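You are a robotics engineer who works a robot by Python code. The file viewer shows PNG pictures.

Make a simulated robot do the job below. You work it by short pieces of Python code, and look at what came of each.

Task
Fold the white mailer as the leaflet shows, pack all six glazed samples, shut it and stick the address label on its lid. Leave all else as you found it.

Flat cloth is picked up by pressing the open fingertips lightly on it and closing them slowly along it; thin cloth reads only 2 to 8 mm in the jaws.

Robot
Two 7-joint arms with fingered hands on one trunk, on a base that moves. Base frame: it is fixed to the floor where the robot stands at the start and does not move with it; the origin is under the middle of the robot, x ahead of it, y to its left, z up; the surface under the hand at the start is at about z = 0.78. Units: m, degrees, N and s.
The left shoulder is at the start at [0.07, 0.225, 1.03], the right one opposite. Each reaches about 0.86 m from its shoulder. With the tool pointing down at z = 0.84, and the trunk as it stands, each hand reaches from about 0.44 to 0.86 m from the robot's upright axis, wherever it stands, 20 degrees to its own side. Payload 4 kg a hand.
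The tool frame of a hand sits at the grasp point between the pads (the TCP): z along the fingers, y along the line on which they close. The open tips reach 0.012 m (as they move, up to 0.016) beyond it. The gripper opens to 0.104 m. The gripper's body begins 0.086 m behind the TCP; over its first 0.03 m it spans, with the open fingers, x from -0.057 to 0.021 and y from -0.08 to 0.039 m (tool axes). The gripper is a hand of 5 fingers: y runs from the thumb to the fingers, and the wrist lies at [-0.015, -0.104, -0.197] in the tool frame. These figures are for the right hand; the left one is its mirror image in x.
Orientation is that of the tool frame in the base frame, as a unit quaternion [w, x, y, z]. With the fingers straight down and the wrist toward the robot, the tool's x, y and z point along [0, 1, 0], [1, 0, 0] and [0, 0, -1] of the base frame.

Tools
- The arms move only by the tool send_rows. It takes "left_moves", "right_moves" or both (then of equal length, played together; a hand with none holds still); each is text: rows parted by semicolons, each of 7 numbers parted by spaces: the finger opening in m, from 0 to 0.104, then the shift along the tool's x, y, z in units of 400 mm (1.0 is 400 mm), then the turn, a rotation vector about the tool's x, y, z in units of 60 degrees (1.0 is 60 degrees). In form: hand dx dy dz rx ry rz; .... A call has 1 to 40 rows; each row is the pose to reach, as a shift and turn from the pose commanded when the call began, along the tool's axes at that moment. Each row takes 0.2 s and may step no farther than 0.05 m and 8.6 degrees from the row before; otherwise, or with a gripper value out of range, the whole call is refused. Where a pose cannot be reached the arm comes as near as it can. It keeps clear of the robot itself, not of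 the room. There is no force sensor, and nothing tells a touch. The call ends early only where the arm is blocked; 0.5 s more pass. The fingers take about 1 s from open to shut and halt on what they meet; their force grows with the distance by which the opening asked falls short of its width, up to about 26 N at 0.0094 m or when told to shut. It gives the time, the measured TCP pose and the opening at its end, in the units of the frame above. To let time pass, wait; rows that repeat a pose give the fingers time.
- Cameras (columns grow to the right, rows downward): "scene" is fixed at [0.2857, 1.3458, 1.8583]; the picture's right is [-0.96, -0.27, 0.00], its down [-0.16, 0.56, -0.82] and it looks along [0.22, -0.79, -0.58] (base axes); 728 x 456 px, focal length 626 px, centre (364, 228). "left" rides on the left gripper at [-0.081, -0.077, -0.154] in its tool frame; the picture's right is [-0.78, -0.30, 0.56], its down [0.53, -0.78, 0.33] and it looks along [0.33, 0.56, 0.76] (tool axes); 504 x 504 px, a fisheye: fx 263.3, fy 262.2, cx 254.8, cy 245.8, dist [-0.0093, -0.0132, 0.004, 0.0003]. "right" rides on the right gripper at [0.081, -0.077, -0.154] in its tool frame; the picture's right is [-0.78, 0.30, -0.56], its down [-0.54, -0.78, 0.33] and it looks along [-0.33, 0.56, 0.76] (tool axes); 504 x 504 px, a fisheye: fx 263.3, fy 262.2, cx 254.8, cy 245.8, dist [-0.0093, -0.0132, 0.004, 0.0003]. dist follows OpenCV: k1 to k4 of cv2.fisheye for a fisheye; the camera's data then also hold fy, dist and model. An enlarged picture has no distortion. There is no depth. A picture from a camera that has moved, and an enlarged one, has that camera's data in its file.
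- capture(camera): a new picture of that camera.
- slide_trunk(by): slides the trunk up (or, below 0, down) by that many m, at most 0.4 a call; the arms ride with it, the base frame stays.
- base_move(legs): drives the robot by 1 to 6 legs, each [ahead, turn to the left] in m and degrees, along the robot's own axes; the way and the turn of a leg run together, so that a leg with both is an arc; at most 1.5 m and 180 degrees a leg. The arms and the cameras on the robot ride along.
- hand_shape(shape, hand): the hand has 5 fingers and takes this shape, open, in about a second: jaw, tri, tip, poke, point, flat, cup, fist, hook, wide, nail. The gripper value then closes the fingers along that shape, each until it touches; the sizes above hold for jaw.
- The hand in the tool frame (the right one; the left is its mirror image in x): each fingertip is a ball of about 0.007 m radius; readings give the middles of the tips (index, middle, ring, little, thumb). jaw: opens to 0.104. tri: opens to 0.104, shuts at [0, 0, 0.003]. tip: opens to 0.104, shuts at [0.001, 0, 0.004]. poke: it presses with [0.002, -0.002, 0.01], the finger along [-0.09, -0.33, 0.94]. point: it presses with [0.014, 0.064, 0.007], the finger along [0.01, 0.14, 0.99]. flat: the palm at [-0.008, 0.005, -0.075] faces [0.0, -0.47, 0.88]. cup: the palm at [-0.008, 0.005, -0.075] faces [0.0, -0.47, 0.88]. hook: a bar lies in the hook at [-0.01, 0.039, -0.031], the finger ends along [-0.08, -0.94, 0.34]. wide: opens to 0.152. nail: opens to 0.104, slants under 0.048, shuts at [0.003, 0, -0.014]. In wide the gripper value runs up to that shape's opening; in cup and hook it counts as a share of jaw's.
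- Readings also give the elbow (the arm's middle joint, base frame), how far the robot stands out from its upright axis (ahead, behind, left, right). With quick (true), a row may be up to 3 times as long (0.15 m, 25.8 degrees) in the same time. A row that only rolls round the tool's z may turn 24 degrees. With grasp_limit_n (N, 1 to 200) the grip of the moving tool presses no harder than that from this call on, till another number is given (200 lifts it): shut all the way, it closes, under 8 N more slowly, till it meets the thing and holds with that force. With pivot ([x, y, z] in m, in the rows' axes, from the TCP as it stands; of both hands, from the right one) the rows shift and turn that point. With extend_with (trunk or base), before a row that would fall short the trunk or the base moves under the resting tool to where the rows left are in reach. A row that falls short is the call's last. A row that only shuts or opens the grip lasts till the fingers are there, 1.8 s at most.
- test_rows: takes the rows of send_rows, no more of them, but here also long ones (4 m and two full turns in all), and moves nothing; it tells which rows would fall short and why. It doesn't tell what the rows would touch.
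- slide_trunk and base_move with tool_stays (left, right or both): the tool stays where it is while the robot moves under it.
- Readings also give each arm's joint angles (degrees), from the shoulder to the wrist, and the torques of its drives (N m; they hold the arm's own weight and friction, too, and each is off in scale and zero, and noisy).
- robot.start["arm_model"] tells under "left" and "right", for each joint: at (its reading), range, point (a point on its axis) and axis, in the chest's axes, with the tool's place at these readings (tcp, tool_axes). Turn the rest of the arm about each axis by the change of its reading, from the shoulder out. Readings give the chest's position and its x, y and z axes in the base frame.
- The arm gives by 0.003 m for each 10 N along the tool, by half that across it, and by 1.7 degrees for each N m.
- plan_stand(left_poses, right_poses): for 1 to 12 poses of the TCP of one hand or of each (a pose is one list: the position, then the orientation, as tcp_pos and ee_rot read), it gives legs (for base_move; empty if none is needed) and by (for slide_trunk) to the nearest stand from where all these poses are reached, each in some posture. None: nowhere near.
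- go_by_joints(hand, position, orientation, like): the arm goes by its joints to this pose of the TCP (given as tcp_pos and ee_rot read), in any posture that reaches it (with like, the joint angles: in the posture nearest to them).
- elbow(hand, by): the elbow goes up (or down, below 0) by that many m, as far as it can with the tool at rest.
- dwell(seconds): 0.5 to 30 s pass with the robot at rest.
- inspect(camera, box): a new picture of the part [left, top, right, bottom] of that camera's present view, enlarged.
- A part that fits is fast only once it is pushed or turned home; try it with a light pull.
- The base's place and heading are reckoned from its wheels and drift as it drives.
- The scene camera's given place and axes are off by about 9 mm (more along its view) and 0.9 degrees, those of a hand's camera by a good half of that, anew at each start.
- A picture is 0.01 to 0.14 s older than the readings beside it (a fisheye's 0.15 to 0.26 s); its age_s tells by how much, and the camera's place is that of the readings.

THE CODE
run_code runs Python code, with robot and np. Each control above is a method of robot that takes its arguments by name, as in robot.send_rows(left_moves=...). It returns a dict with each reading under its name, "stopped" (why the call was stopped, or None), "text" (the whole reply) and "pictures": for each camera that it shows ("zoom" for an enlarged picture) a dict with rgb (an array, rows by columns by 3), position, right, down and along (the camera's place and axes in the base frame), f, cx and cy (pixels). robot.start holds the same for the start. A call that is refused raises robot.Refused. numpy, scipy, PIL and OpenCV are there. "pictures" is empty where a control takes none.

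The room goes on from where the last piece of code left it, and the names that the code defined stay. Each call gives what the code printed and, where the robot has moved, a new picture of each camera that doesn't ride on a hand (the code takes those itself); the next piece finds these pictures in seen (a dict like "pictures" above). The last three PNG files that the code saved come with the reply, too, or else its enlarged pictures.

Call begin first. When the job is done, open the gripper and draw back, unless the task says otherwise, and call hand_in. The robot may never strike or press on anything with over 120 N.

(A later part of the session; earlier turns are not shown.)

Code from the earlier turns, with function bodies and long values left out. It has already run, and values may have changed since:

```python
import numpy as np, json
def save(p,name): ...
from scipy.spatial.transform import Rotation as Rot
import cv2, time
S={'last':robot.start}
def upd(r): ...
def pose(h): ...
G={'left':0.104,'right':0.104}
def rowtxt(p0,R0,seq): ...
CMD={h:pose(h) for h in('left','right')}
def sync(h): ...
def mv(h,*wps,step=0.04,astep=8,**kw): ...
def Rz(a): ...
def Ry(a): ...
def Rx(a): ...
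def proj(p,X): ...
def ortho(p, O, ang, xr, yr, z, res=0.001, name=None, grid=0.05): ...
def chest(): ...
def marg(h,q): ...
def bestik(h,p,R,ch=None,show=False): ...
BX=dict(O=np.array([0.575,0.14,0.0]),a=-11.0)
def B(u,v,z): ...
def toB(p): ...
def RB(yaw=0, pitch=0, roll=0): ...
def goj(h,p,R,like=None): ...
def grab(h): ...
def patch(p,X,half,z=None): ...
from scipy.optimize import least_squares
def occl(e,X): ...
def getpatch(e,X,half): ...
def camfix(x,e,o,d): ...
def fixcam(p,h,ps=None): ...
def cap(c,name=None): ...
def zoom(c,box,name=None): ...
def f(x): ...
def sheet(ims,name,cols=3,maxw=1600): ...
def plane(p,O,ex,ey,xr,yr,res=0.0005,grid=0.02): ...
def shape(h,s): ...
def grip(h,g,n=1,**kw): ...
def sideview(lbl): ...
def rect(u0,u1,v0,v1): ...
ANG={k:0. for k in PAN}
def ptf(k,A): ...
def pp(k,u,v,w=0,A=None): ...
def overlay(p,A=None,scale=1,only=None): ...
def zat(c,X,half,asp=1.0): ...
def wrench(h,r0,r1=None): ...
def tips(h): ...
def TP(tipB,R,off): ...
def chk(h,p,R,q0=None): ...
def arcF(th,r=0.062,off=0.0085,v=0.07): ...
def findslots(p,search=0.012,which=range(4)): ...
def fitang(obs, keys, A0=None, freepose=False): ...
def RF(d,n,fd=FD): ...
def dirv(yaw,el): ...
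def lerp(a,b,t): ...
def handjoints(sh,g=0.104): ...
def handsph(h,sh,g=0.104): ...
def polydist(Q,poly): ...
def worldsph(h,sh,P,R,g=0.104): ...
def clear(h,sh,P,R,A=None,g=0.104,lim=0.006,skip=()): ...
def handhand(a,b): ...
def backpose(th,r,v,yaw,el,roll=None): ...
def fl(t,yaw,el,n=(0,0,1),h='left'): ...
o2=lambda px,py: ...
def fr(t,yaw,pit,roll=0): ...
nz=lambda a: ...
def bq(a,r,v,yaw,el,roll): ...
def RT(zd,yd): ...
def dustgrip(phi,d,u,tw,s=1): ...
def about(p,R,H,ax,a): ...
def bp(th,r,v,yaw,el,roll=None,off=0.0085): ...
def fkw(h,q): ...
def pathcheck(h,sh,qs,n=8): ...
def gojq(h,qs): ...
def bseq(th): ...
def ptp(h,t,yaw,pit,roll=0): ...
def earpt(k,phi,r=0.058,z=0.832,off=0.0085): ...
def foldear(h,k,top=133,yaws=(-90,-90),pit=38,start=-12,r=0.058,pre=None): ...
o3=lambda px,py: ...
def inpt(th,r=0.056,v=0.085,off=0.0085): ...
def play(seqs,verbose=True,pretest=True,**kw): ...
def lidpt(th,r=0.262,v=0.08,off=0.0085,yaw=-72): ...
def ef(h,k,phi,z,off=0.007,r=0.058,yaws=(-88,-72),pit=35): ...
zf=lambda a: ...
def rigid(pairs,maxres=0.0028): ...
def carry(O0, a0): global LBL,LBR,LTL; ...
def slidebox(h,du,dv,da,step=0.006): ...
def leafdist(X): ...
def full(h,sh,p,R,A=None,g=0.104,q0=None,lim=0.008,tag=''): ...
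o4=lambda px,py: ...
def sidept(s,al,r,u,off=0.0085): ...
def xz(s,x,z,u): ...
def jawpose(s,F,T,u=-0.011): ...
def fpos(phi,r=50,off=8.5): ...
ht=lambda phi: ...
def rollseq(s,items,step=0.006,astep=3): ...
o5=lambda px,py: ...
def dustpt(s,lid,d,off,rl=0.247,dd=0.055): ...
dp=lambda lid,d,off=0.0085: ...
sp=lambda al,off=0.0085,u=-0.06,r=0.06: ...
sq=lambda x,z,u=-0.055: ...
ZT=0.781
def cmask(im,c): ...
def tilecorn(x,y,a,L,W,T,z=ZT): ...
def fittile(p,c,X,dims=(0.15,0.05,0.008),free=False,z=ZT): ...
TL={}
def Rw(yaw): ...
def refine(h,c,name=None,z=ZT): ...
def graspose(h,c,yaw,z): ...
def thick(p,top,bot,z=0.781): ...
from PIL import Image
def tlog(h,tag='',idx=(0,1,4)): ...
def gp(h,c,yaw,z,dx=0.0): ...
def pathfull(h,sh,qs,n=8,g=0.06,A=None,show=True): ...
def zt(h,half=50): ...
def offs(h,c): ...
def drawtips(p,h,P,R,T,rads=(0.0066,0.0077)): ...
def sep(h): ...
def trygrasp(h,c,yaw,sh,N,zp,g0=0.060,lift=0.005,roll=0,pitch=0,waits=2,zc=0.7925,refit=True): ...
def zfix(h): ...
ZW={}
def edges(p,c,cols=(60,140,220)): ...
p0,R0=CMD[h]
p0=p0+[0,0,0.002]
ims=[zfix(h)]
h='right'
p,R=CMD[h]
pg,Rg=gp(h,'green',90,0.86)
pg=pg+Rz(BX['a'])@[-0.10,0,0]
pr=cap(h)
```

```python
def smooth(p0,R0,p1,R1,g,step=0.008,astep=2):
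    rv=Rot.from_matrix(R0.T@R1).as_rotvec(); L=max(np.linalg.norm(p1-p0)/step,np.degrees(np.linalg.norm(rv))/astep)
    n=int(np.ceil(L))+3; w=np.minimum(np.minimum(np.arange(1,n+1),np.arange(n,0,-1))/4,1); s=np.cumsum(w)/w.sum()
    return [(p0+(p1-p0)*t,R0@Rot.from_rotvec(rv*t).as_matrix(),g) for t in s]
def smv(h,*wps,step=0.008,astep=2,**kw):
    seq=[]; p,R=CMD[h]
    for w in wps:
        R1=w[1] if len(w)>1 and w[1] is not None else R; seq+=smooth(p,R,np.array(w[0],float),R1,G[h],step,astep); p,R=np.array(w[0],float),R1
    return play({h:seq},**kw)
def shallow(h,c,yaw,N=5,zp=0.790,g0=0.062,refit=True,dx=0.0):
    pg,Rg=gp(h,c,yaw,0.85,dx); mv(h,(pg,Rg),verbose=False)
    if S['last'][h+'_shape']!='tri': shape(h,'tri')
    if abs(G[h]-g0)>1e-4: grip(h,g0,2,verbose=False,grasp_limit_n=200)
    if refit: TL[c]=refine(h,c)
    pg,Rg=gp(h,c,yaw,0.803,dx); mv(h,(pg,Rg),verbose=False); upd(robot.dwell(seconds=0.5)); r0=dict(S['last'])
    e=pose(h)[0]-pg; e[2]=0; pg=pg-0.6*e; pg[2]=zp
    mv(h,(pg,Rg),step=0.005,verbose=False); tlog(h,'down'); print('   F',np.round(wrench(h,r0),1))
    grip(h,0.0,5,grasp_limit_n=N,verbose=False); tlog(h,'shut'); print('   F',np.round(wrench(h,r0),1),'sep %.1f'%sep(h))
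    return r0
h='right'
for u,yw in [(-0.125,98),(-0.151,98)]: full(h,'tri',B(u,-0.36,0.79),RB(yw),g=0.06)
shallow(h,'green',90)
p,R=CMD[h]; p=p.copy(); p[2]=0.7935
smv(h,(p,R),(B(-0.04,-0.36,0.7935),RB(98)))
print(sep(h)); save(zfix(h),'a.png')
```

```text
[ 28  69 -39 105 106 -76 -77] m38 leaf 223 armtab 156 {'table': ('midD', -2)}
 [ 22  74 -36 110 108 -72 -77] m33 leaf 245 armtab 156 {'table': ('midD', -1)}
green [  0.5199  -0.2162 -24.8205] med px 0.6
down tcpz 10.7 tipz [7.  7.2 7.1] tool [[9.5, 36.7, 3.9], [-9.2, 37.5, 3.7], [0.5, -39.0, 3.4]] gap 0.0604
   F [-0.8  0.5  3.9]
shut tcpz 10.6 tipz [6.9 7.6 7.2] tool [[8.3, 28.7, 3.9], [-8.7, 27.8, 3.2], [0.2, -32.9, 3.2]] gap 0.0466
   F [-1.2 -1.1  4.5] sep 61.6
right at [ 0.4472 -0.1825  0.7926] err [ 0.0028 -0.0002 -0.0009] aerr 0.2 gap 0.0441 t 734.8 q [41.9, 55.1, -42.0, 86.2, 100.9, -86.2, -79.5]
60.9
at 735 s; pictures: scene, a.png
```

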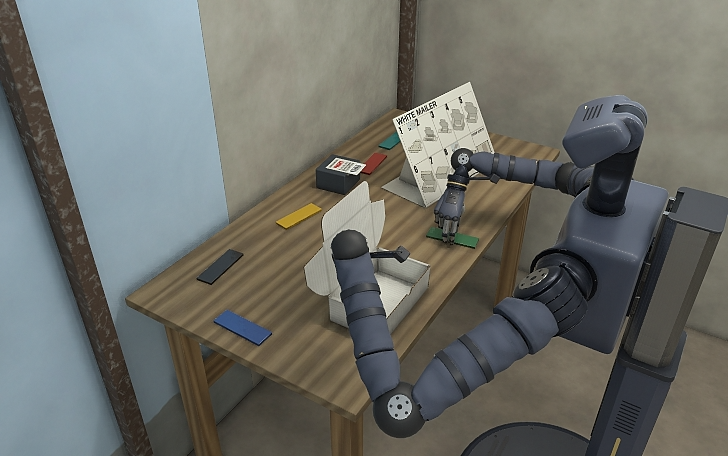

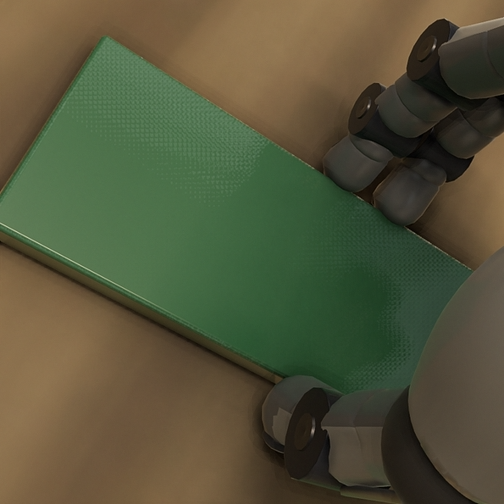

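```python
def tileintool(h,c,p=None):
    # pose of a held sample: centre in tool x,y and angle; assumes it lies on the table
    P,R=pose(h); p=p or zat(h,P+R@[0.0,0,0.004],105)
    x,im=fittile(p,c,[P[0],P[1],0],dims=(0.1495,0.0495,0.003),z=ZT+0.005); return x,im
smv(h,(B(-0.123,-0.36,0.7935),RB(98)))
upd(robot.dwell(seconds=0.5)); pr=cap(h); print(toB(pose(h)[0]),sep(h))
im1=ortho(pr,BX['O'],BX['a'],(-0.23,-0.03),(-0.46,-0.26),0.788,0.0004,None,0.02)
im2=ortho(pr,BX['O'],BX['a'],(-0.23,-0.03),(-0.46,-0.26),0.781,0.0004,None,0.02)
Image.fromarray(np.hstack([im1,im2])).save('o.png')
```

```text
right at [ 0.3663 -0.1609  0.7933] err [ 0.0019 -0.0008 -0.0002] aerr 0.1 gap 0.0445 t 737.9 q [28.4, 68.8, -38.1, 104.8, 106.0, -76.7, -76.8]
[-0.1212 -0.3603  0.7933] 60.6
at 738 s; pictures: scene, o.png
```

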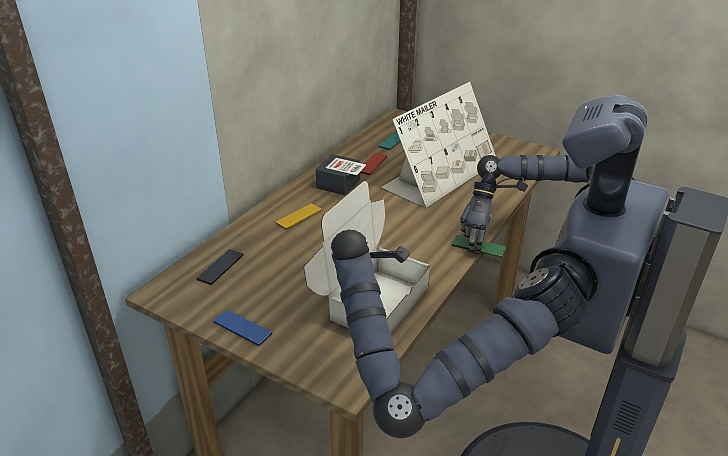

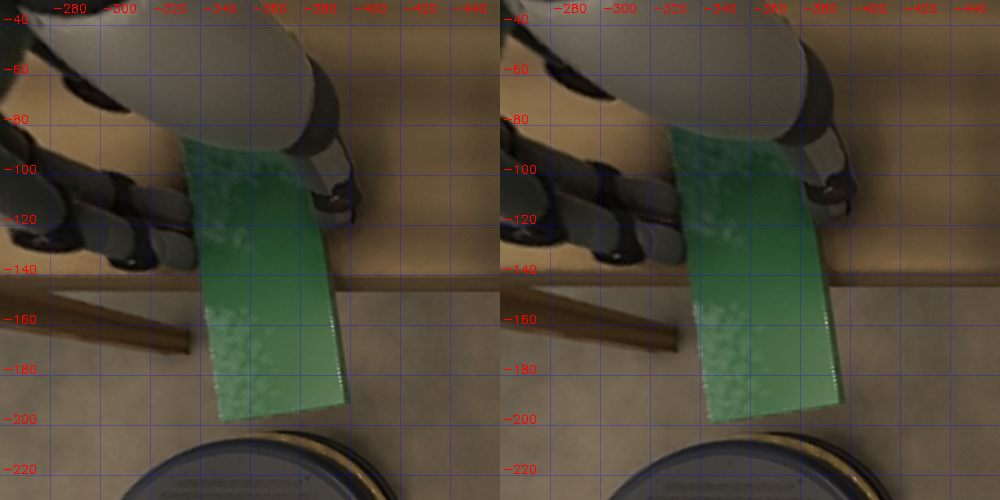

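```python
smv(h,(B(-0.127,-0.36,0.7925),RB(98)),verbose=False)
grip(h,0.064,3,verbose=False,grasp_limit_n=200)
p,R=CMD[h]; ex=R[:,0]
mv(h,(p+[0,0,0.004],R),(p+ex*0.026+[0,0,0.004],R),step=0.008,verbose=False); upd(robot.dwell(seconds=0.5)); r0=dict(S['last'])
pd=p+ex*0.026; pd[2]=0.7885
mv(h,(pd,R),step=0.004,verbose=False); tlog(h,'down'); print('   F',np.round(wrench(h,r0),1),np.round(tips(h)[[0,1,4]],4).tolist())
ims=[zfix(h)]
grip(h,0.0,4,grasp_limit_n=14,verbose=False); tlog(h,'shut'); print('   F',np.round(wrench(h,r0),1),'sep %.1f'%sep(h)); ims.append(zfix(h))
smv(h,(pd+[0,0,0.005],R),verbose=False); tlog(h,'lift'); ims.append(zfix(h))
for im in ims: print(edges(im,'green',(140,220,280)))
sheet(ims,'a.png',3)
```

```text
down tcpz 7.4 tipz [3.1 3.  4. ] tool [[8.8, 39.1, 4.4], [-8.8, 38.7, 4.5], [-0.1, -40.3, 3.3]] gap 0.0645
   F [ 1.2  0.8 -0.1] [[-0.1655, -0.3257, 0.7841], [-0.148, -0.3236, 0.784], [-0.1457, -0.4031, 0.785]]
shut tcpz 7.6 tipz [3.6 4.3 4.7] tool [[8.7, 25.6, 4.1], [-8.3, 25.9, 3.4], [-0.1, -33.9, 2.8]] gap 0.0419
   F [ 1.8  0.9 -1.9] sep 59.5
lift tcpz 11.3 tipz [7.3 8.  8.4] tool [[8.7, 25.6, 4.1], [-8.3, 25.9, 3.4], [-0.1, -33.9, 2.8]] gap 0.0414
[(212, 307), (109, 347), (147, 377)]
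[(221, 308), (106, 348), (144, 379)]
[(222, 310), (107, 350), (145, 382)]
at 747 s; pictures: scene, a.png
```

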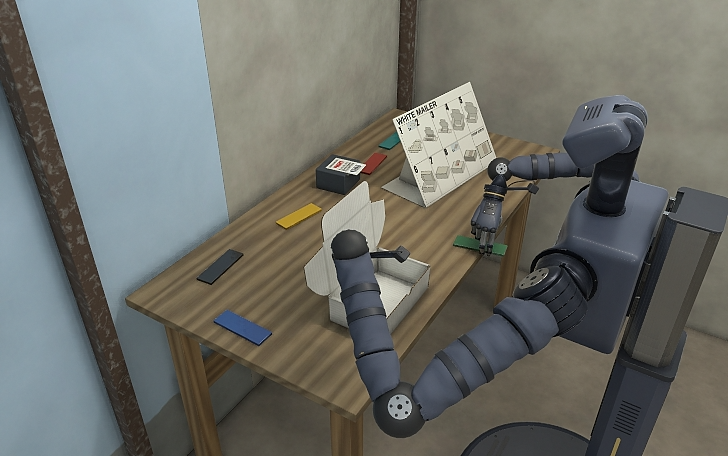

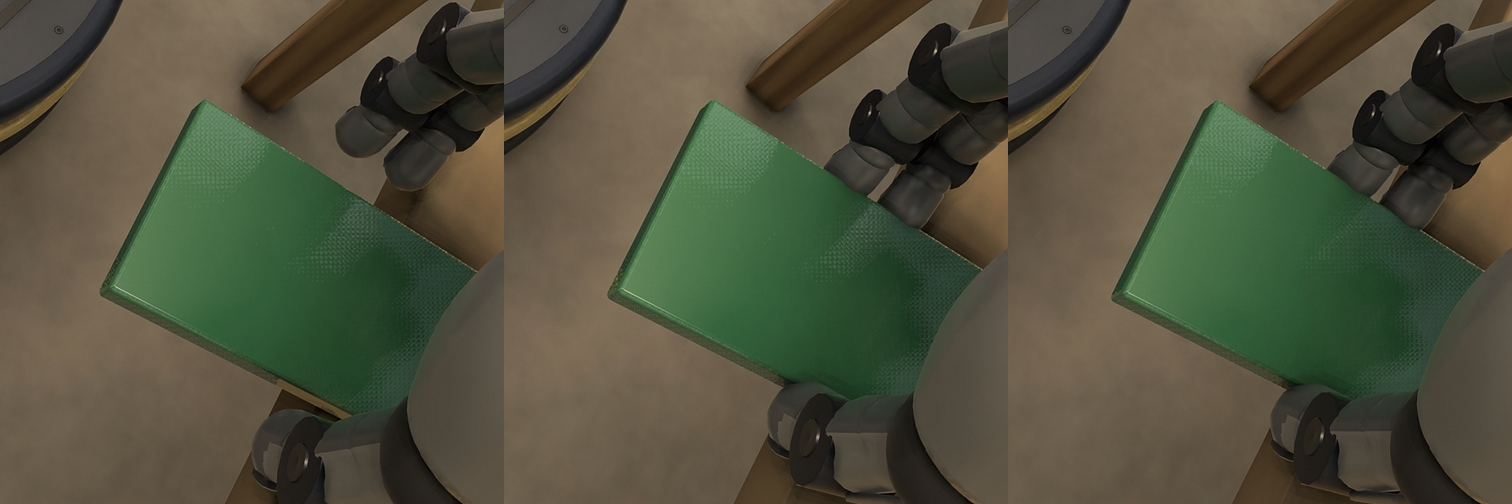

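```python
smv(h,(pd+[0,0,0.009],R),(B(-0.03,-0.37,0.7985),RB(90)))
p0,R0=CMD[h]; ims=[zfix(h)]; print(edges(ims[-1],'green',(160,220,280)),sep(h))
for k,(d,a,st,ast) in enumerate([(0.04,-12,0.02,6),(0.04,-12,0.02,6),(0.07,-24,0.035,8),(0.07,-24,0.035,8)]):
    mv(h,(p0+R0@[0,d,0],Rz(a)@R0),(p0,R0),step=st,astep=ast,verbose=False)
    ims.append(zfix(h)); print(k,edges(ims[-1],'green',(160,220,280)),'sep %.1f'%sep(h),S['last']['t'])
    if sep(h)<56: break
upd(robot.dwell(seconds=10)); ims.append(zfix(h)); print(edges(ims[-1],'green',(160,220,280)),sep(h))
sheet(ims,'a.png',3)
```

```text
right at [ 0.4528 -0.1953  0.7976] err [ 0.0015 -0.0007 -0.0009] aerr 0.3 gap 0.0413 t 751.8 q [41.5, 56.6, -40.9, 86.0, 101.0, -82.9, -74.5]
[(203, 313), (98, 345), (141, 380)] 59.5
0 [(204, 314), (99, 346), (141, 381)] sep 59.5 753.1
1 [(206, 313), (97, 345), (140, 380)] sep 59.5 754.2
2 [(213, 318), (102, 349), (144, 381)] sep 58.2 755.8
3 [(211, 319), (104, 350), (145, 382)] sep 58.2 757.4
[(204, 317), (101, 349), (143, 383)] 60.6
at 767 s; pictures: scene, a.png
```

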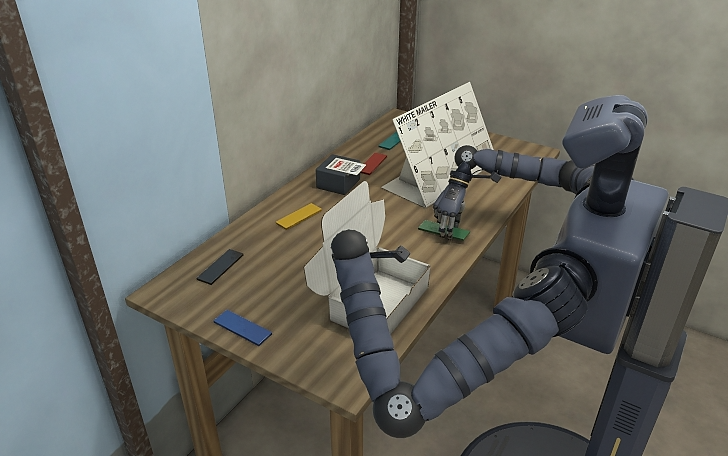

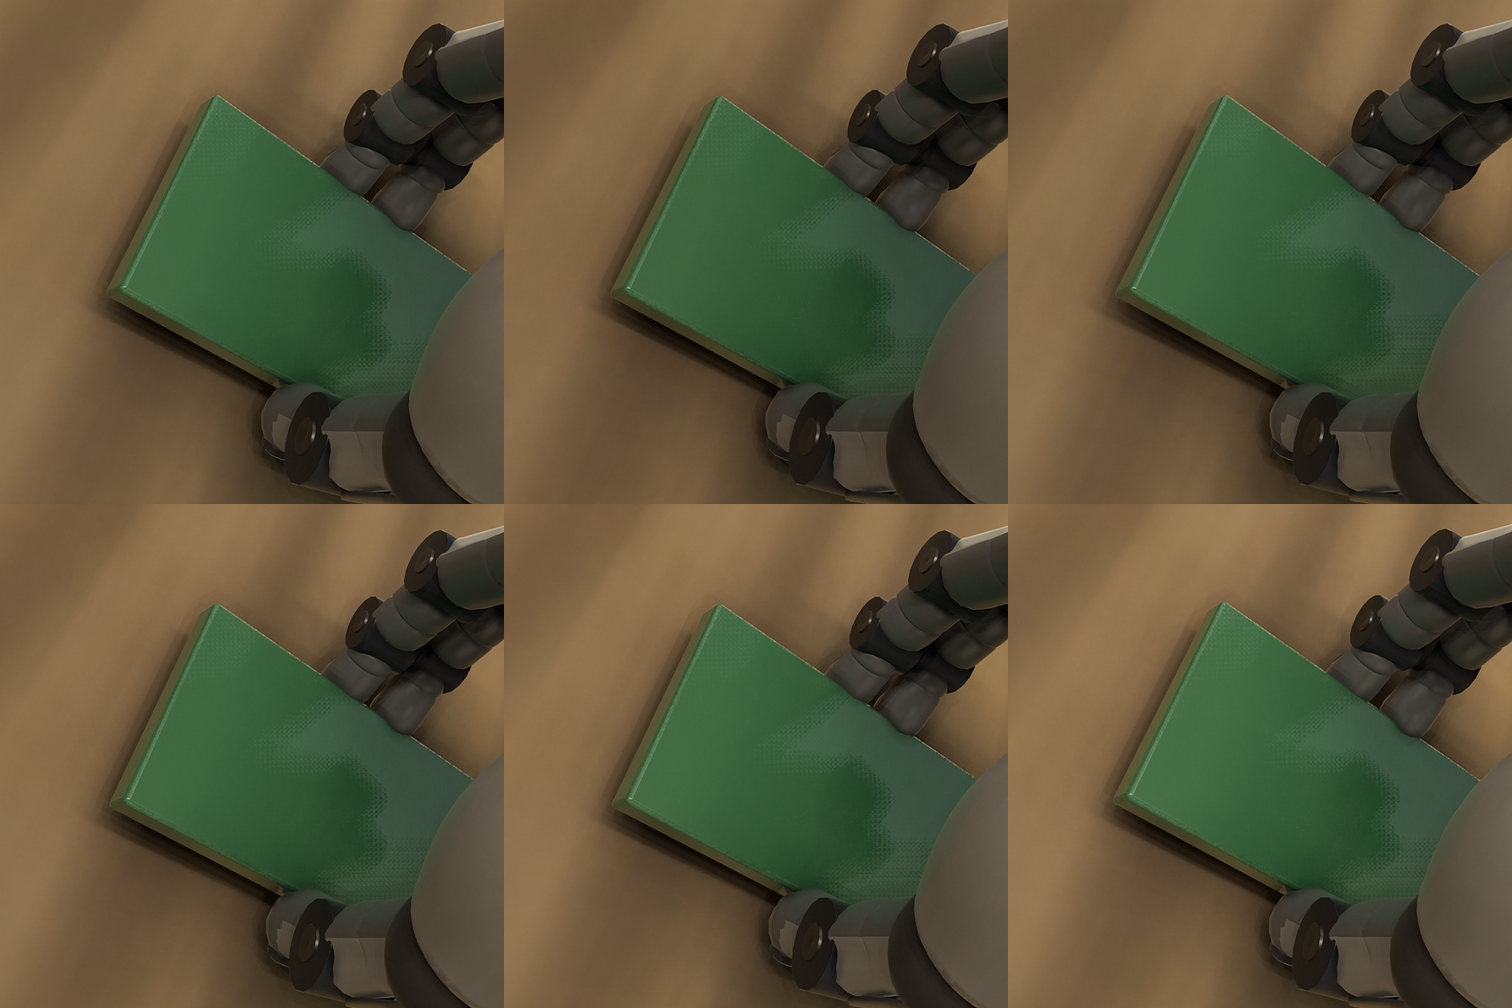

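```python
ims=[zfix(h)]; P,R=pose(h); ims.append(zat('left',P,45))
smv(h,(p0+[0,0,0.015],R0),step=0.004); ims.append(zfix(h)); P,R=pose(h); ims.append(zat('left',P,45))
sheet(ims,'a.png',2); print(sep(h))
```

```text
right at [ 0.4542 -0.1963  0.8119] err [ 0.0029 -0.0017 -0.0016] aerr 0.3 gap 0.0416 t 769.2 q [42.8, 57.5, -41.0, 87.1, 101.8, -83.5, -73.0]
60.6
at 769 s; pictures: scene, a.png
```

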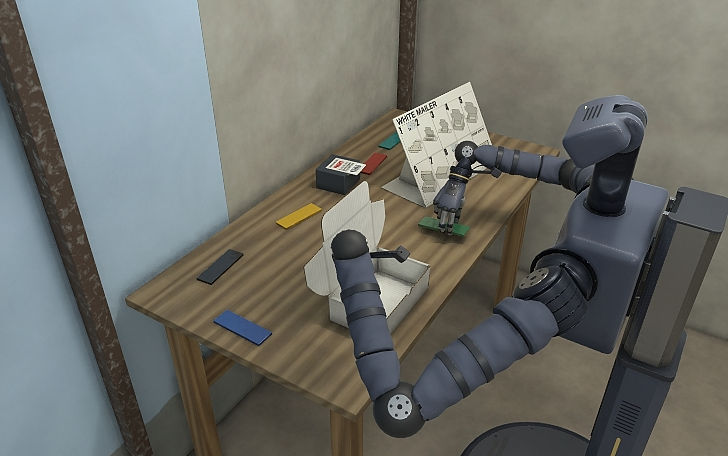

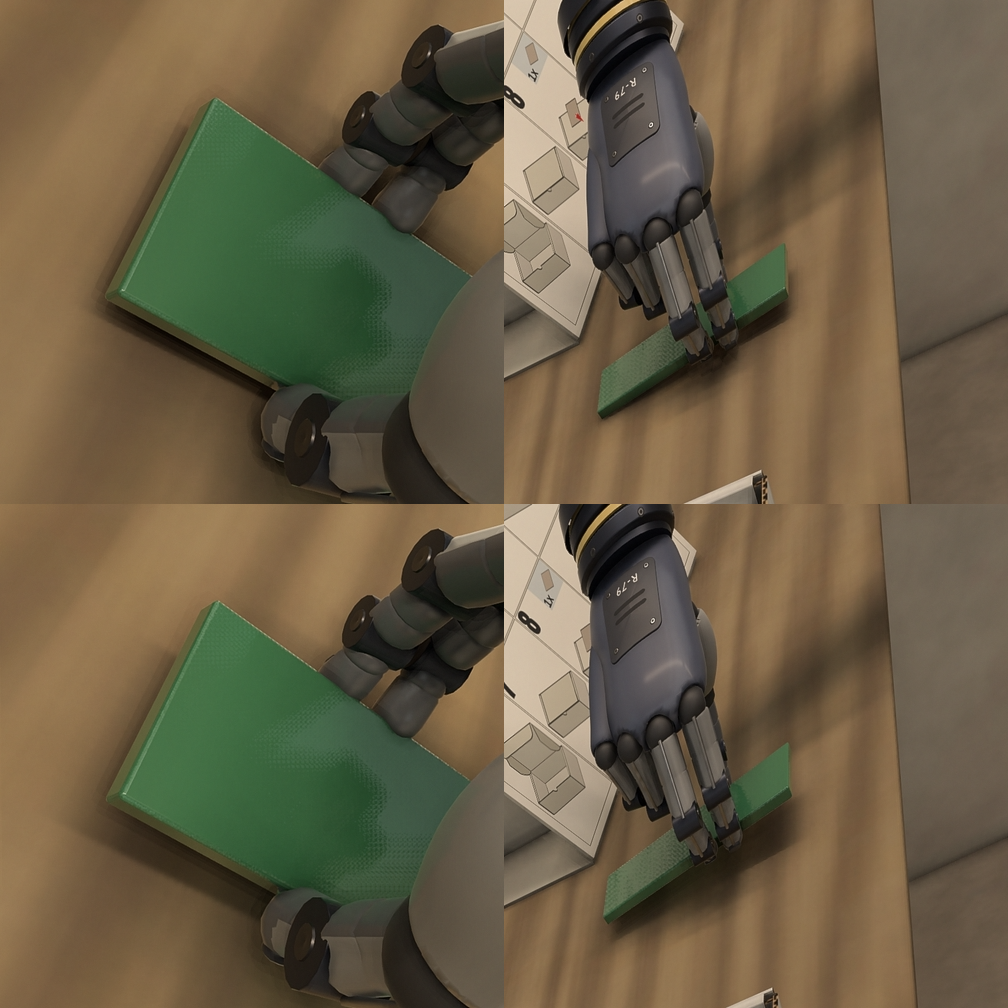

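```python
def fit6(ps,c,T0,R0,occl=None):
    # fit the 6-dof pose of a sample to its silhouettes
    cn=[]
    for p in ps:
        m=cmask(p['rgb'],c); n,lab,st,cen=cv2.connectedComponentsWithStats(m); mm=np.isin(lab,[i for i in range(1,n) if st[i,4]>300]).astype('uint8')
        ys,xs=np.nonzero(mm); hull=cv2.convexHull(np.stack([xs,ys],1).astype('int32'))
        pts=np.vstack([k[:,0,:] for k in cv2.findContours(mm,cv2.RETR_EXTERNAL,cv2.CHAIN_APPROX_NONE)[0]]).astype(float)
        pts=np.array([q for q in pts[::4] if abs(cv2.pointPolygonTest(hull,tuple(q),True))<1.5 and 2<q[0]<m.shape[1]-3 and 2<q[1]<m.shape[0]-3])+0.5; cn.append(pts)
    K=np.array([[a,b,d] for a in(-.0748,.0748) for b in(-.0247,.0247) for d in(-.0036,.0036)])
    def f(x):
        W=T0+x[:3]+K@(R0@Rot.from_rotvec(x[3:]).as_matrix()).T; r=[]
        for p,pts in zip(ps,cn):
            hull=cv2.convexHull(proj(p,W).astype('float32')); r+=[cv2.pointPolygonTest(hull,(float(u),float(v)),True)-0.5 for u,v in pts]
        return np.r_[r,x[:3]*100,x[3:]*5]
    eps=np.array([1e-4]*3+[1e-3]*3)
    s=least_squares(f,np.zeros(6),jac=lambda x:np.stack([(f(x+e)-f(x-e))/(2*e.sum()) for e in np.diag(eps)],1),loss='soft_l1',x_scale=eps)
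    s=least_squares(f,s.x,jac=lambda x:np.stack([(f(x+e)-f(x-e))/(2*e.sum()) for e in np.diag(eps)],1),loss='cauchy',x_scale=eps)
    return s.x[:3],np.degrees(s.x[3:]),np.median(np.abs(s.fun))
def held(h,c,off=-0.026,other=True):
    P,R=pose(h); o='left' if h=='right' else 'right'; s=1 if h=='right' else -1; T0=P+R@[s*off,0,0.003]
    ps=[zfix(h)]+([zat(o,T0,50)] if other else [])
    d,r,m=fit6(ps,c,T0,R); print('held: centre',np.round((R.T@(T0+d-P))*1000,1),'rot',np.round(r,1),'res %.1f'%m,'sep %.1f'%sep(h),'t',S['last']['t']); return ps
for k in range(3):
    held(h,'green'); upd(robot.dwell(seconds=4))
ps=held(h,'green'); sheet(ps,'a.png',2)
```

```text
held: centre [-26.6  -5.7   4.2] rot [3.6 3.9 0.8] res 0.3 sep 60.6 t 769.2
held: centre [-27.6  -6.6   4.4] rot [4.2 3.9 1. ] res 0.4 sep 58.1 t 773.2
held: centre [-27.8  -6.5   5.3] rot [4.5 5.3 1.3] res 0.4 sep 58.1 t 777.2
held: centre [-27.6  -6.2   5.6] rot [4.4 6.  0.6] res 0.5 sep 59.3 t 781.2
at 781 s; pictures: scene, a.png
```

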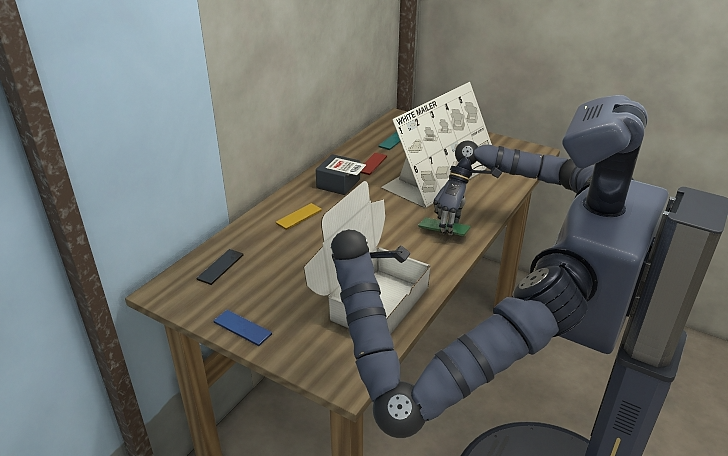

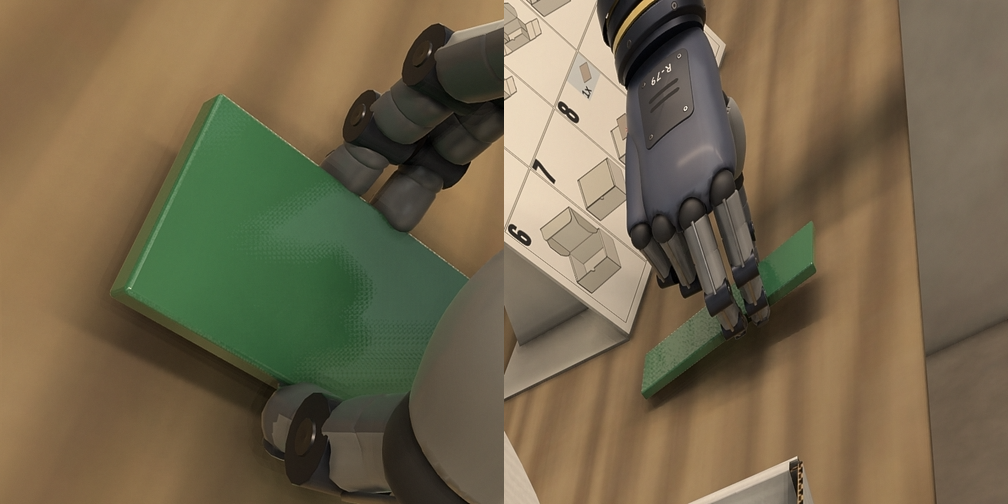

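```python
smv(h,(np.r_[p0[:2],0.791],R0),step=0.004,verbose=False)
grip(h,0.062,3,verbose=False,grasp_limit_n=200)
mv(h,(np.r_[p0[:2],0.85],R0),verbose=False)
TL['green'][:2]=(p0-R0[:,0]*0.027)[:2]; TL['green']=refine(h,'green')
print(ANG)
q=None
for P,R in [(B(-0.10,-0.36,0.83),RB(90)),(B(-0.03,-0.26,0.89),RB(40)),(B(0.0,-0.12,0.90),RB(0)),(B(0.0,0.026,0.90),RB(0))]:
    q=full(h,'tri',P,R,g=0.05,q0=q,lim=0.03)
for u in (-0.01,0,0.01,0.02):
    full(h,'tri',B(u,0.026,0.794),RB(0),g=0.064,q0=q,lim=0.03,tag=u)
print(handhand(('left','jaw',*CMD['left'],0.04),('right','tri',B(0,0.026,0.9),RB(0),0.06)),toB(CMD['left'][0]))
```

```text
green [  0.4774  -0.203  -17.2838] med px 0.5
{'base': 0.0, 'front': 88, 'back': 90, 'lid': -8, 'tuck': 2, 'eFL': 90, 'eBL': 90, 'dL': -12, 'sL': 90, 'spL': 90, 'iL': 90, 'eFR': 90, 'eBR': 90, 'dR': 0.0, 'sR': 90, 'spR': 90, 'iR': 90}
 [ 34  70 -38 105 107 -76 -67] m38 leaf 219 armtab 195 {}
 [ 48  59 -45 120  69 -69  10] m24 leaf 240 armtab 221 {}
 [ 73  31 -74 116  43 -94  76] m20 leaf 315 armtab 206 {'sR': ('idxD', 29), 'spR': ('idxD', 28), 'iR': ('idxD', 28)}
 [ 87   7 -90  98  50 -90  90] m24 leaf 348 armtab 266 {}
-0.01 [ 77   6 -98  95  38 -84  95] m29 leaf 329 armtab 160 {'table': ('midD', 2), 'base': ('midD', -2), 'front': ('thB', 18), 'back': ('midP', 26)}
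0 [ 76   6 -97  93  39 -83  94] m28 leaf 329 armtab 160 {'table': ('midD', 2), 'base': ('midD', -2), 'front': ('thB', 28), 'back': ('midP', 16), 'lid': ('midP', 25)}
0.01 [ 76   6 -97  91  39 -82  92] m28 leaf 329 armtab 160 {'table': ('midD', 2), 'base': ('midD', -2), 'back': ('midP', 6), 'lid': ('midP', 16)}
0.02 [ 76   6 -96  89  39 -81  90] m28 leaf 329 armtab 160 {'table': ('midD', 2), 'base': ('midD', -2), 'back': ('midP', -4), 'lid': ('midP', 6)}
('palm', 'cam', 27) [-0.04  0.17  0.96]
at 787 s; pictures: scene, 1265_zoom.png
```

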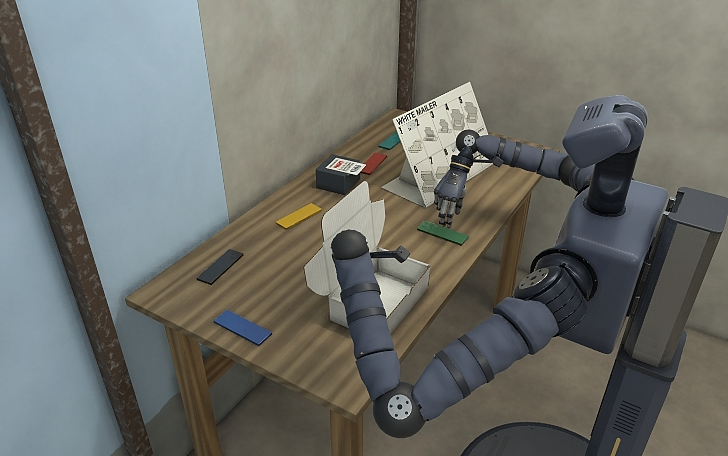

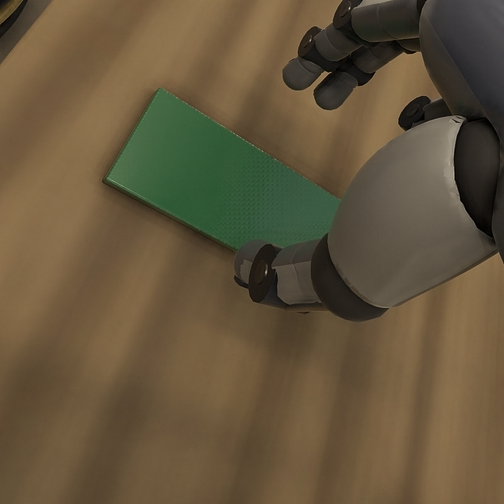

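```python
def pathrows(p0,R0,wps,g,step=0.015,astep=4,ramp=4):
    # one eased run through the waypoints, corners rounded a little
    Ps=[p0]+[np.array(w[0],float) for w in wps]; Rs=[R0]
    for w in wps: Rs.append(w[1] if len(w)>1 and w[1] is not None else Rs[-1])
    rvs=[Rot.from_matrix(a.T@b).as_rotvec() for a,b in zip(Rs[:-1],Rs[1:])]
    L=np.array([max(np.linalg.norm(b-a)/step,np.degrees(np.linalg.norm(rv))/astep,1e-6) for a,b,rv in zip(Ps[:-1],Ps[1:],rvs)]); cs=np.r_[0,np.cumsum(L)]
    n=int(np.ceil(cs[-1]))+ramp-1; w=np.minimum(np.minimum(np.arange(1,n+1),np.arange(n,0,-1))/ramp,1); s=np.cumsum(w)/w.sum()*cs[-1]
    def at(t):
        t=min(max(t,0),cs[-1]); i=min(np.searchsorted(cs,t,side='right')-1,len(L)-1); f=(t-cs[i])/L[i]
        return Ps[i]+(Ps[i+1]-Ps[i])*f,Rs[i]@Rot.from_rotvec(rvs[i]*f).as_matrix()
    out=[]
    for t in s:
        d=min(1.2,t,cs[-1]-t); out.append((np.mean([at(t+k*d)[0] for k in(-1,-.5,0,.5,1)],0),at(t)[1],g))
    return out
def pmv(h,*wps,step=0.015,astep=4,ramp=4,**kw): return play({h:pathrows(*CMD[h],wps,G[h],step,astep,ramp)},**kw)
def deep(h,off=0.025,z=0.788,N=14):
    grip(h,0.064,3,verbose=False,grasp_limit_n=200)
    p,R=CMD[h]; p=np.r_[p[:2],0.7925]; ex=R[:,0]*(1 if h=='right' else -1)
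    mv(h,(p+[0,0,0.004],R),(p+ex*off+[0,0,0.004],R),step=0.008,verbose=False); upd(robot.dwell(seconds=0.5)); r0=dict(S['last'])
    pd=p+ex*off; pd[2]=z
    mv(h,(pd,R),step=0.004,verbose=False); tlog(h,'down'); print('   F',np.round(wrench(h,r0),1),np.round(tips(h)[[0,1,4]],4).tolist())
    grip(h,0.0,4,grasp_limit_n=N,verbose=False); tlog(h,'shut'); print('   F',np.round(wrench(h,r0),1),'sep %.1f'%sep(h))
    return pd,R
pl_,Rl_=CMD['left']; print(np.round(Rz(-BX['a'])@Rl_,2))
mv('left',(B(-0.04,0.29,0.98),Rl_))
shallow(h,'green',90)
p,R=CMD[h]; p=p.copy(); p[2]=0.7935
pmv(h,(p,R),(B(-0.06,-0.36,0.7935),RB(98)),(B(-0.127,-0.36,0.793),RB(98)),step=0.008,astep=2)
upd(robot.dwell(seconds=0.5)); pr=cap(h); print(toB(pose(h)[0]),sep(h))
ortho(pr,BX['O'],BX['a'],(-0.23,-0.03),(-0.46,-0.26),0.788,0.0004,'o.png',0.02)
```

```text
[[ 0.87  0.5   0.  ]
 [ 0.5  -0.87  0.  ]
 [ 0.    0.   -1.  ]]
left at [0.6193 0.446  0.9804] err [0.001  0.002  0.0004] aerr 0.4 gap 0.039 t 787.9 q [40.9, 67.2, -16.4, 103.0, 99.5, -88.3, -32.9]
green [  0.4767  -0.2018 -17.1796] med px 0.3
down tcpz 11.4 tipz [7.7 8.5 8.3] tool [[9.1, 37.8, 3.9], [-9.2, 38.3, 3.2], [0.6, -37.9, 2.9]] gap 0.0618
   F [-1.7 -0.9  7.3]
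shut tcpz 11.5 tipz [7.8 7.7 7.9] tool [[8.6, 30.0, 3.7], [-9.3, 27.1, 3.9], [0.0, -34.2, 3.6]] gap 0.0481
   F [-0.9 -1.9  6.7] sep 64.2
right at [ 0.3613 -0.1589  0.7919] err [ 0.0007  0.0002 -0.0011] aerr 0.5 gap 0.0449 t 796.7 q [28.6, 69.7, -38.8, 105.6, 106.7, -76.4, -76.6]
[-0.1261 -0.3599  0.7917] 62.199999999999996
at 797 s; pictures: scene, o.png
```

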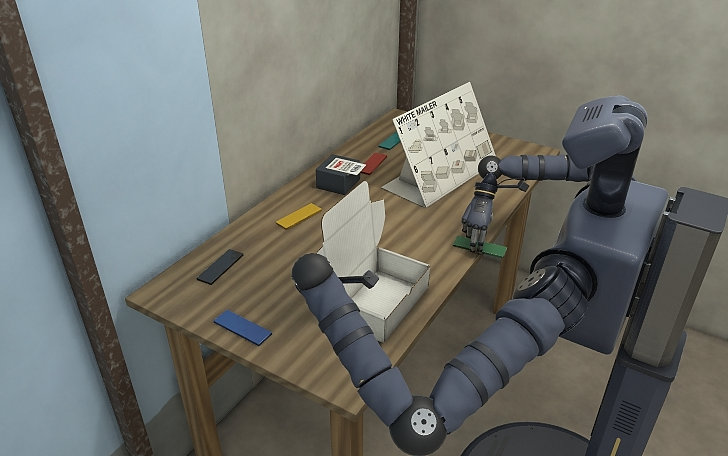

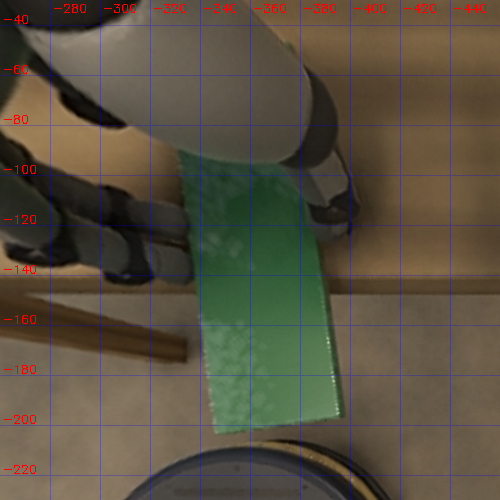

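```python
def ptest(h,seq):
    n=len(seq); idx=np.unique(np.round(np.linspace(0,n-1,min(n,38))).astype(int))
    t=robot.test_rows(**{h+'_moves':rowtxt(*CMD[h],[seq[i] for i in idx])})['text']; ok='short' not in t and 'every row is in reach' in t
    if not ok: print(t[:600])
    return ok
pd,R=deep(h)
part1=[(pd+[0,0,0.010],R),(B(-0.07,-0.34,0.803),RB(75)),(B(-0.01,-0.235,0.805),RB(0))]
part2=[(B(-0.005,-0.235,0.893),RB(0)),(B(-0.003,0.025,0.893),RB(0)),(B(-0.003,0.025,0.802),RB(0))]
print(ptest(h,pathrows(*CMD[h],part1+part2,0.0)))
pmv(h,*part1)
ps=held(h,'green',-0.025,other=False); sheet(ps+[cap('left')],'a.png',2)
```

```text
down tcpz 9.3 tipz [5.3 5.1 6.5] tool [[9.8, 37.7, 4.0], [-7.6, 39.1, 4.2], [0.4, -40.2, 2.8]] gap 0.0632
   F [-0.1 -0.7  6.6] [[-0.166, -0.3274, 0.7863], [-0.149, -0.3236, 0.7861], [-0.1458, -0.4033, 0.7875]]
shut tcpz 9.9 tipz [5.1 5.7 7.9] tool [[8.9, 22.3, 4.6], [-8.5, 21.5, 4.0], [-0.2, -37.5, 2.3]] gap 0.0411
   F [ 0.6 -1.9  7.5] sep 59.8
True
right at [ 0.5068 -0.0702  0.8054] err [ 0.0001 -0.0003  0.0004] aerr 0.5 gap 0.0401 t 810.2 q [34.9, 41.9, -45.6, 119.6, 26.7, -85.3, 51.9]
held: centre [-27.6  -4.5   8.9] rot [ 2.8  4.3 -2.1] res 0.3 sep 59.9 t 810.2
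at 810 s; pictures: scene, a.png
```

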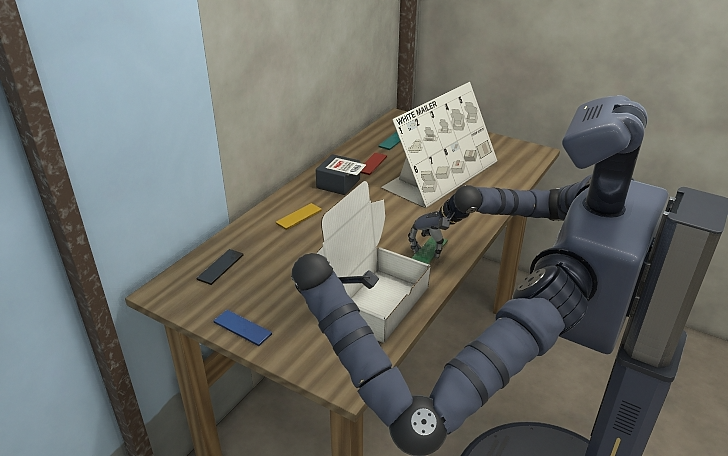

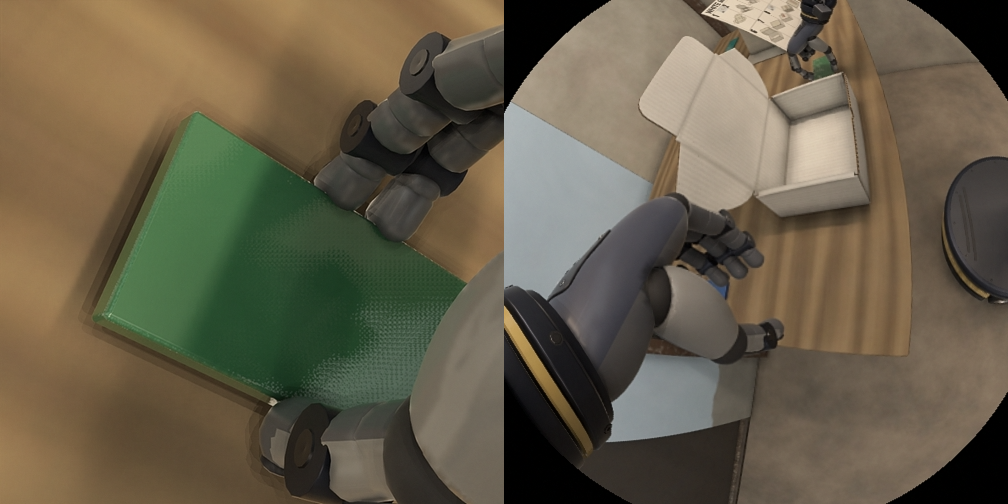

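```python
p,R=CMD[h]
pmv(h,(np.r_[p[:2],0.792],R),step=0.005,verbose=False); print(sep(h))
grip(h,0.062,3,verbose=False,grasp_limit_n=200)
mv(h,(np.r_[p[:2],0.85],R),verbose=False)
TL['green'][:2]=(p-R[:,0]*0.027)[:2]; TL['green']=refine(h,'green','g.png')
shallow(h,'green',0,refit=False)
p,R=CMD[h]; p=p.copy(); p[2]=0.7935
pmv(h,(p,R),(B(-0.03,-0.33,0.7935),RB(50)),(B(-0.07,-0.35,0.7935),RB(93)),(B(-0.127,-0.35,0.793),RB(93)),step=0.008,astep=3)
upd(robot.dwell(seconds=0.5)); pr=cap(h); print(toB(pose(h)[0]),sep(h))
ortho(pr,BX['O'],BX['a'],(-0.23,-0.03),(-0.46,-0.26),0.788,0.0004,'o.png',0.02)
```

```text
59.9
green [ 0.4938 -0.0931 76.2945] med px 0.6
down tcpz 11.4 tipz [7.6 7.6 8.9] tool [[8.3, 37.2, 4.1], [-8.2, 37.9, 4.1], [0.2, -38.7, 2.2]] gap 0.0635
   F [ 1.6 -0.9  4.2]
shut tcpz 11.2 tipz [7.4 7.1 7.8] tool [[7.8, 29.2, 3.9], [-8.1, 28.1, 4.2], [0.3, -33.8, 3.3]] gap 0.0469
   F [-1.3 -1.2  5.6] sep 63.0
right at [ 0.3646 -0.1501  0.7937] err [ 0.0014 -0.0007  0.0007] aerr 0.3 gap 0.045 t 828.2 q [29.4, 71.3, -41.6, 107.9, 106.4, -70.6, -71.7]
[-0.1255 -0.3504  0.7936] 61.0
at 829 s; pictures: scene, g.png, o.png
```

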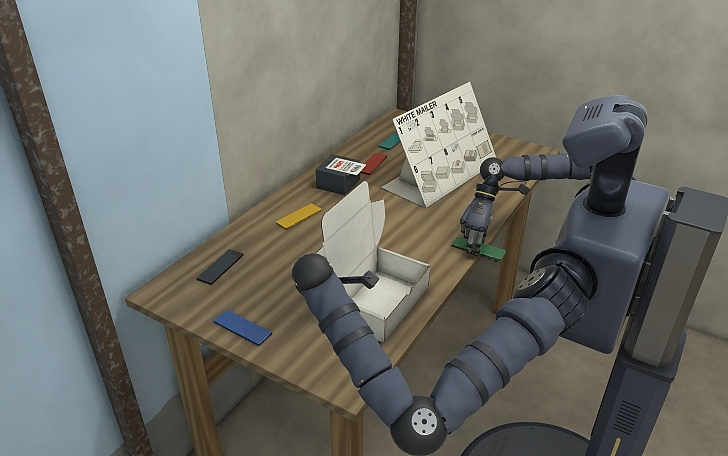

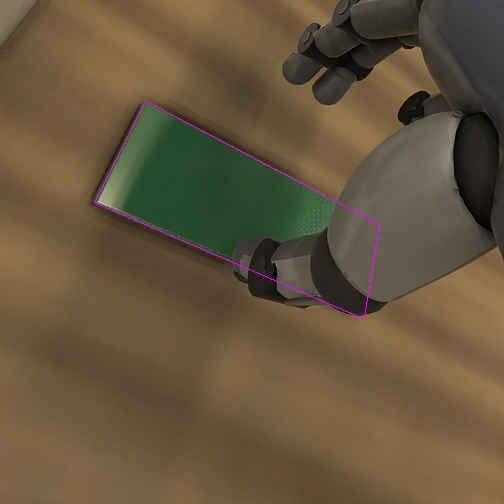

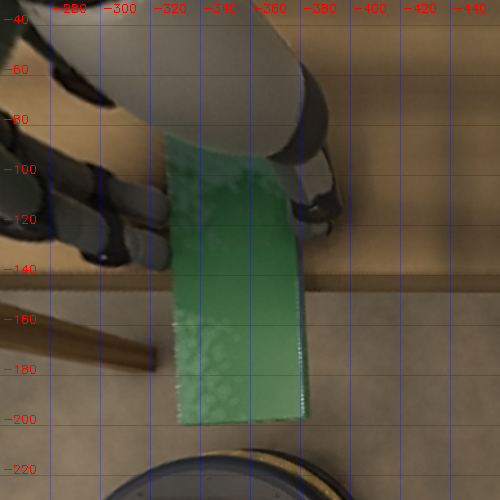

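```python
def deep(h,off=0.029,z=0.788,N=14):
    grip(h,0.064,3,verbose=False,grasp_limit_n=200)
    p,R=CMD[h]; p=np.r_[p[:2],0.7925]; ex=R[:,0]*(1 if h=='right' else -1)
    for k in range(3):
        mv(h,(np.r_[CMD[h][0][:2],0.7965],R),(p+ex*off+[0,0,0.004],R),step=0.008,verbose=False); upd(robot.dwell(seconds=0.5)); r0=dict(S['last'])
        pd=p+ex*off; pd[2]=z
        mv(h,(pd,R),step=0.004,verbose=False); tlog(h,'down'); F=wrench(h,r0); print('   F',np.round(F,1),np.round(tips(h)[[0,1,4]],4).tolist())
        if F[2]<2.8: break
        off+=0.003
    else: raise RuntimeError('tips on the table')
    grip(h,0.0,4,grasp_limit_n=N,verbose=False); tlog(h,'shut'); print('   F',np.round(wrench(h,r0),1),'sep %.1f'%sep(h),'off',off)
    return pd,R,off
pmv(h,(B(-0.130,-0.35,0.7925),RB(96)),step=0.004,astep=2,ramp=2)
pd,R,off=deep(h,0.028)
part1=[(pd+[0,0,0.010],R),(B(-0.07,-0.33,0.803),RB(75)),(B(-0.01,-0.235,0.805),RB(0))]
part2=[(B(-0.005,-0.235,0.893),RB(0)),(B(-0.003,off,0.893),RB(0)),(B(-0.003,off,0.802),RB(0))]
print(ptest(h,pathrows(*CMD[h],part1+part2,0.0)))
ps=held(h,'green',-off,other=False)
pmv(h,*part1)
ps+=held(h,'green',-off,other=False); sheet(ps,'a.png',2)
```

```text
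right at [ 0.361  -0.1489  0.7929] err [ 0.0007 -0.0003  0.0004] aerr 0.3 gap 0.045 t 829.7 q [29.8, 70.8, -41.8, 107.6, 106.6, -72.8, -74.1]
down tcpz 5.8 tipz [1.6 2.2 2.6] tool [[9.5, 38.8, 4.2], [-8.3, 38.7, 3.6], [0.3, -40.5, 3.2]] gap 0.063
   F [0.6 0.7 0.1] [[-0.1699, -0.3144, 0.7826], [-0.1522, -0.3126, 0.7832], [-0.1522, -0.3923, 0.7836]]
shut tcpz 6.1 tipz [2.6 2.3 3.1] tool [[8.7, 25.7, 3.5], [-9.1, 26.0, 3.8], [-0.4, -32.1, 3.0]] gap 0.0419
   F [ 0.9  1.4 -0.9] sep 57.8 off 0.028
True
held: centre [-5.  -3.5  8.9] rot [-23.   38.5 -13.9] res 0.4 sep 57.8 t 836.4
right at [ 0.5081 -0.0695  0.8057] err [0.0014 0.0004 0.0007] aerr 0.3 gap 0.0418 t 842.5 q [36.5, 42.5, -47.6, 119.6, 27.1, -85.1, 53.4]
held: centre [-12.9   5.6  22.1] rot [-20.4  35.3 -12.1] res 0.5 sep 58.4 t 842.5
at 843 s; pictures: scene, a.png
```

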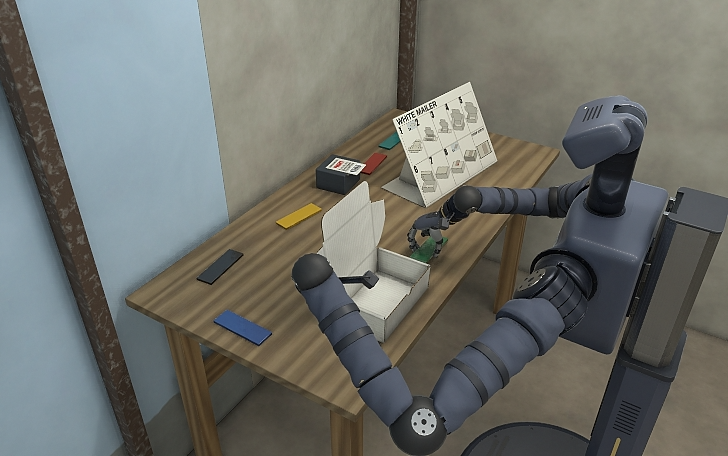

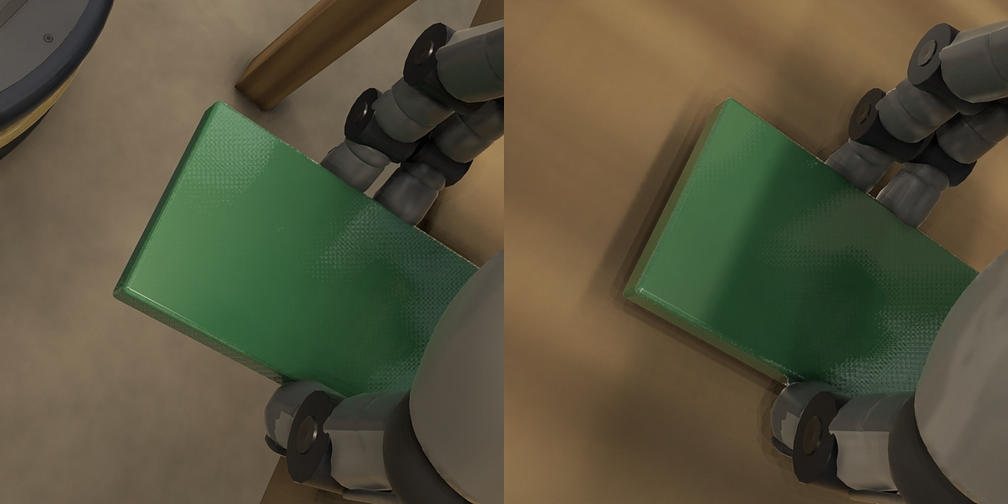

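```python
pmv(h,*part2)
ps=[zfix(h)]; P,R=pose(h); ps.append(zat('left',P,70)); r0=dict(S['last']); print(sep(h))
pmv(h,(B(-0.003,off,0.7945),RB(0)),step=0.003,ramp=2,verbose=False); print(np.round(wrench(h,r0),1)); tlog(h)
ps.append(zfix(h)); ps.append(cap(h)); sheet(ps,'a.png',2)
```

```text
right at [0.5845 0.1814 0.8035] err [ 0.0007 -0.0002  0.0015] aerr 0.3 gap 0.0418 t 849.4 q [63.3, 5.6, -81.7, 94.3, 26.8, -91.9, 81.4]
58.0
[-0.2 -1.2  1. ]
 tcpz 14.5 tipz [11.1 10.8 11.3] tool [[8.7, 25.7, 3.5], [-9.1, 26.0, 3.8], [0.3, -32.3, 3.1]] gap 0.0418
at 850 s; pictures: scene, a.png
```

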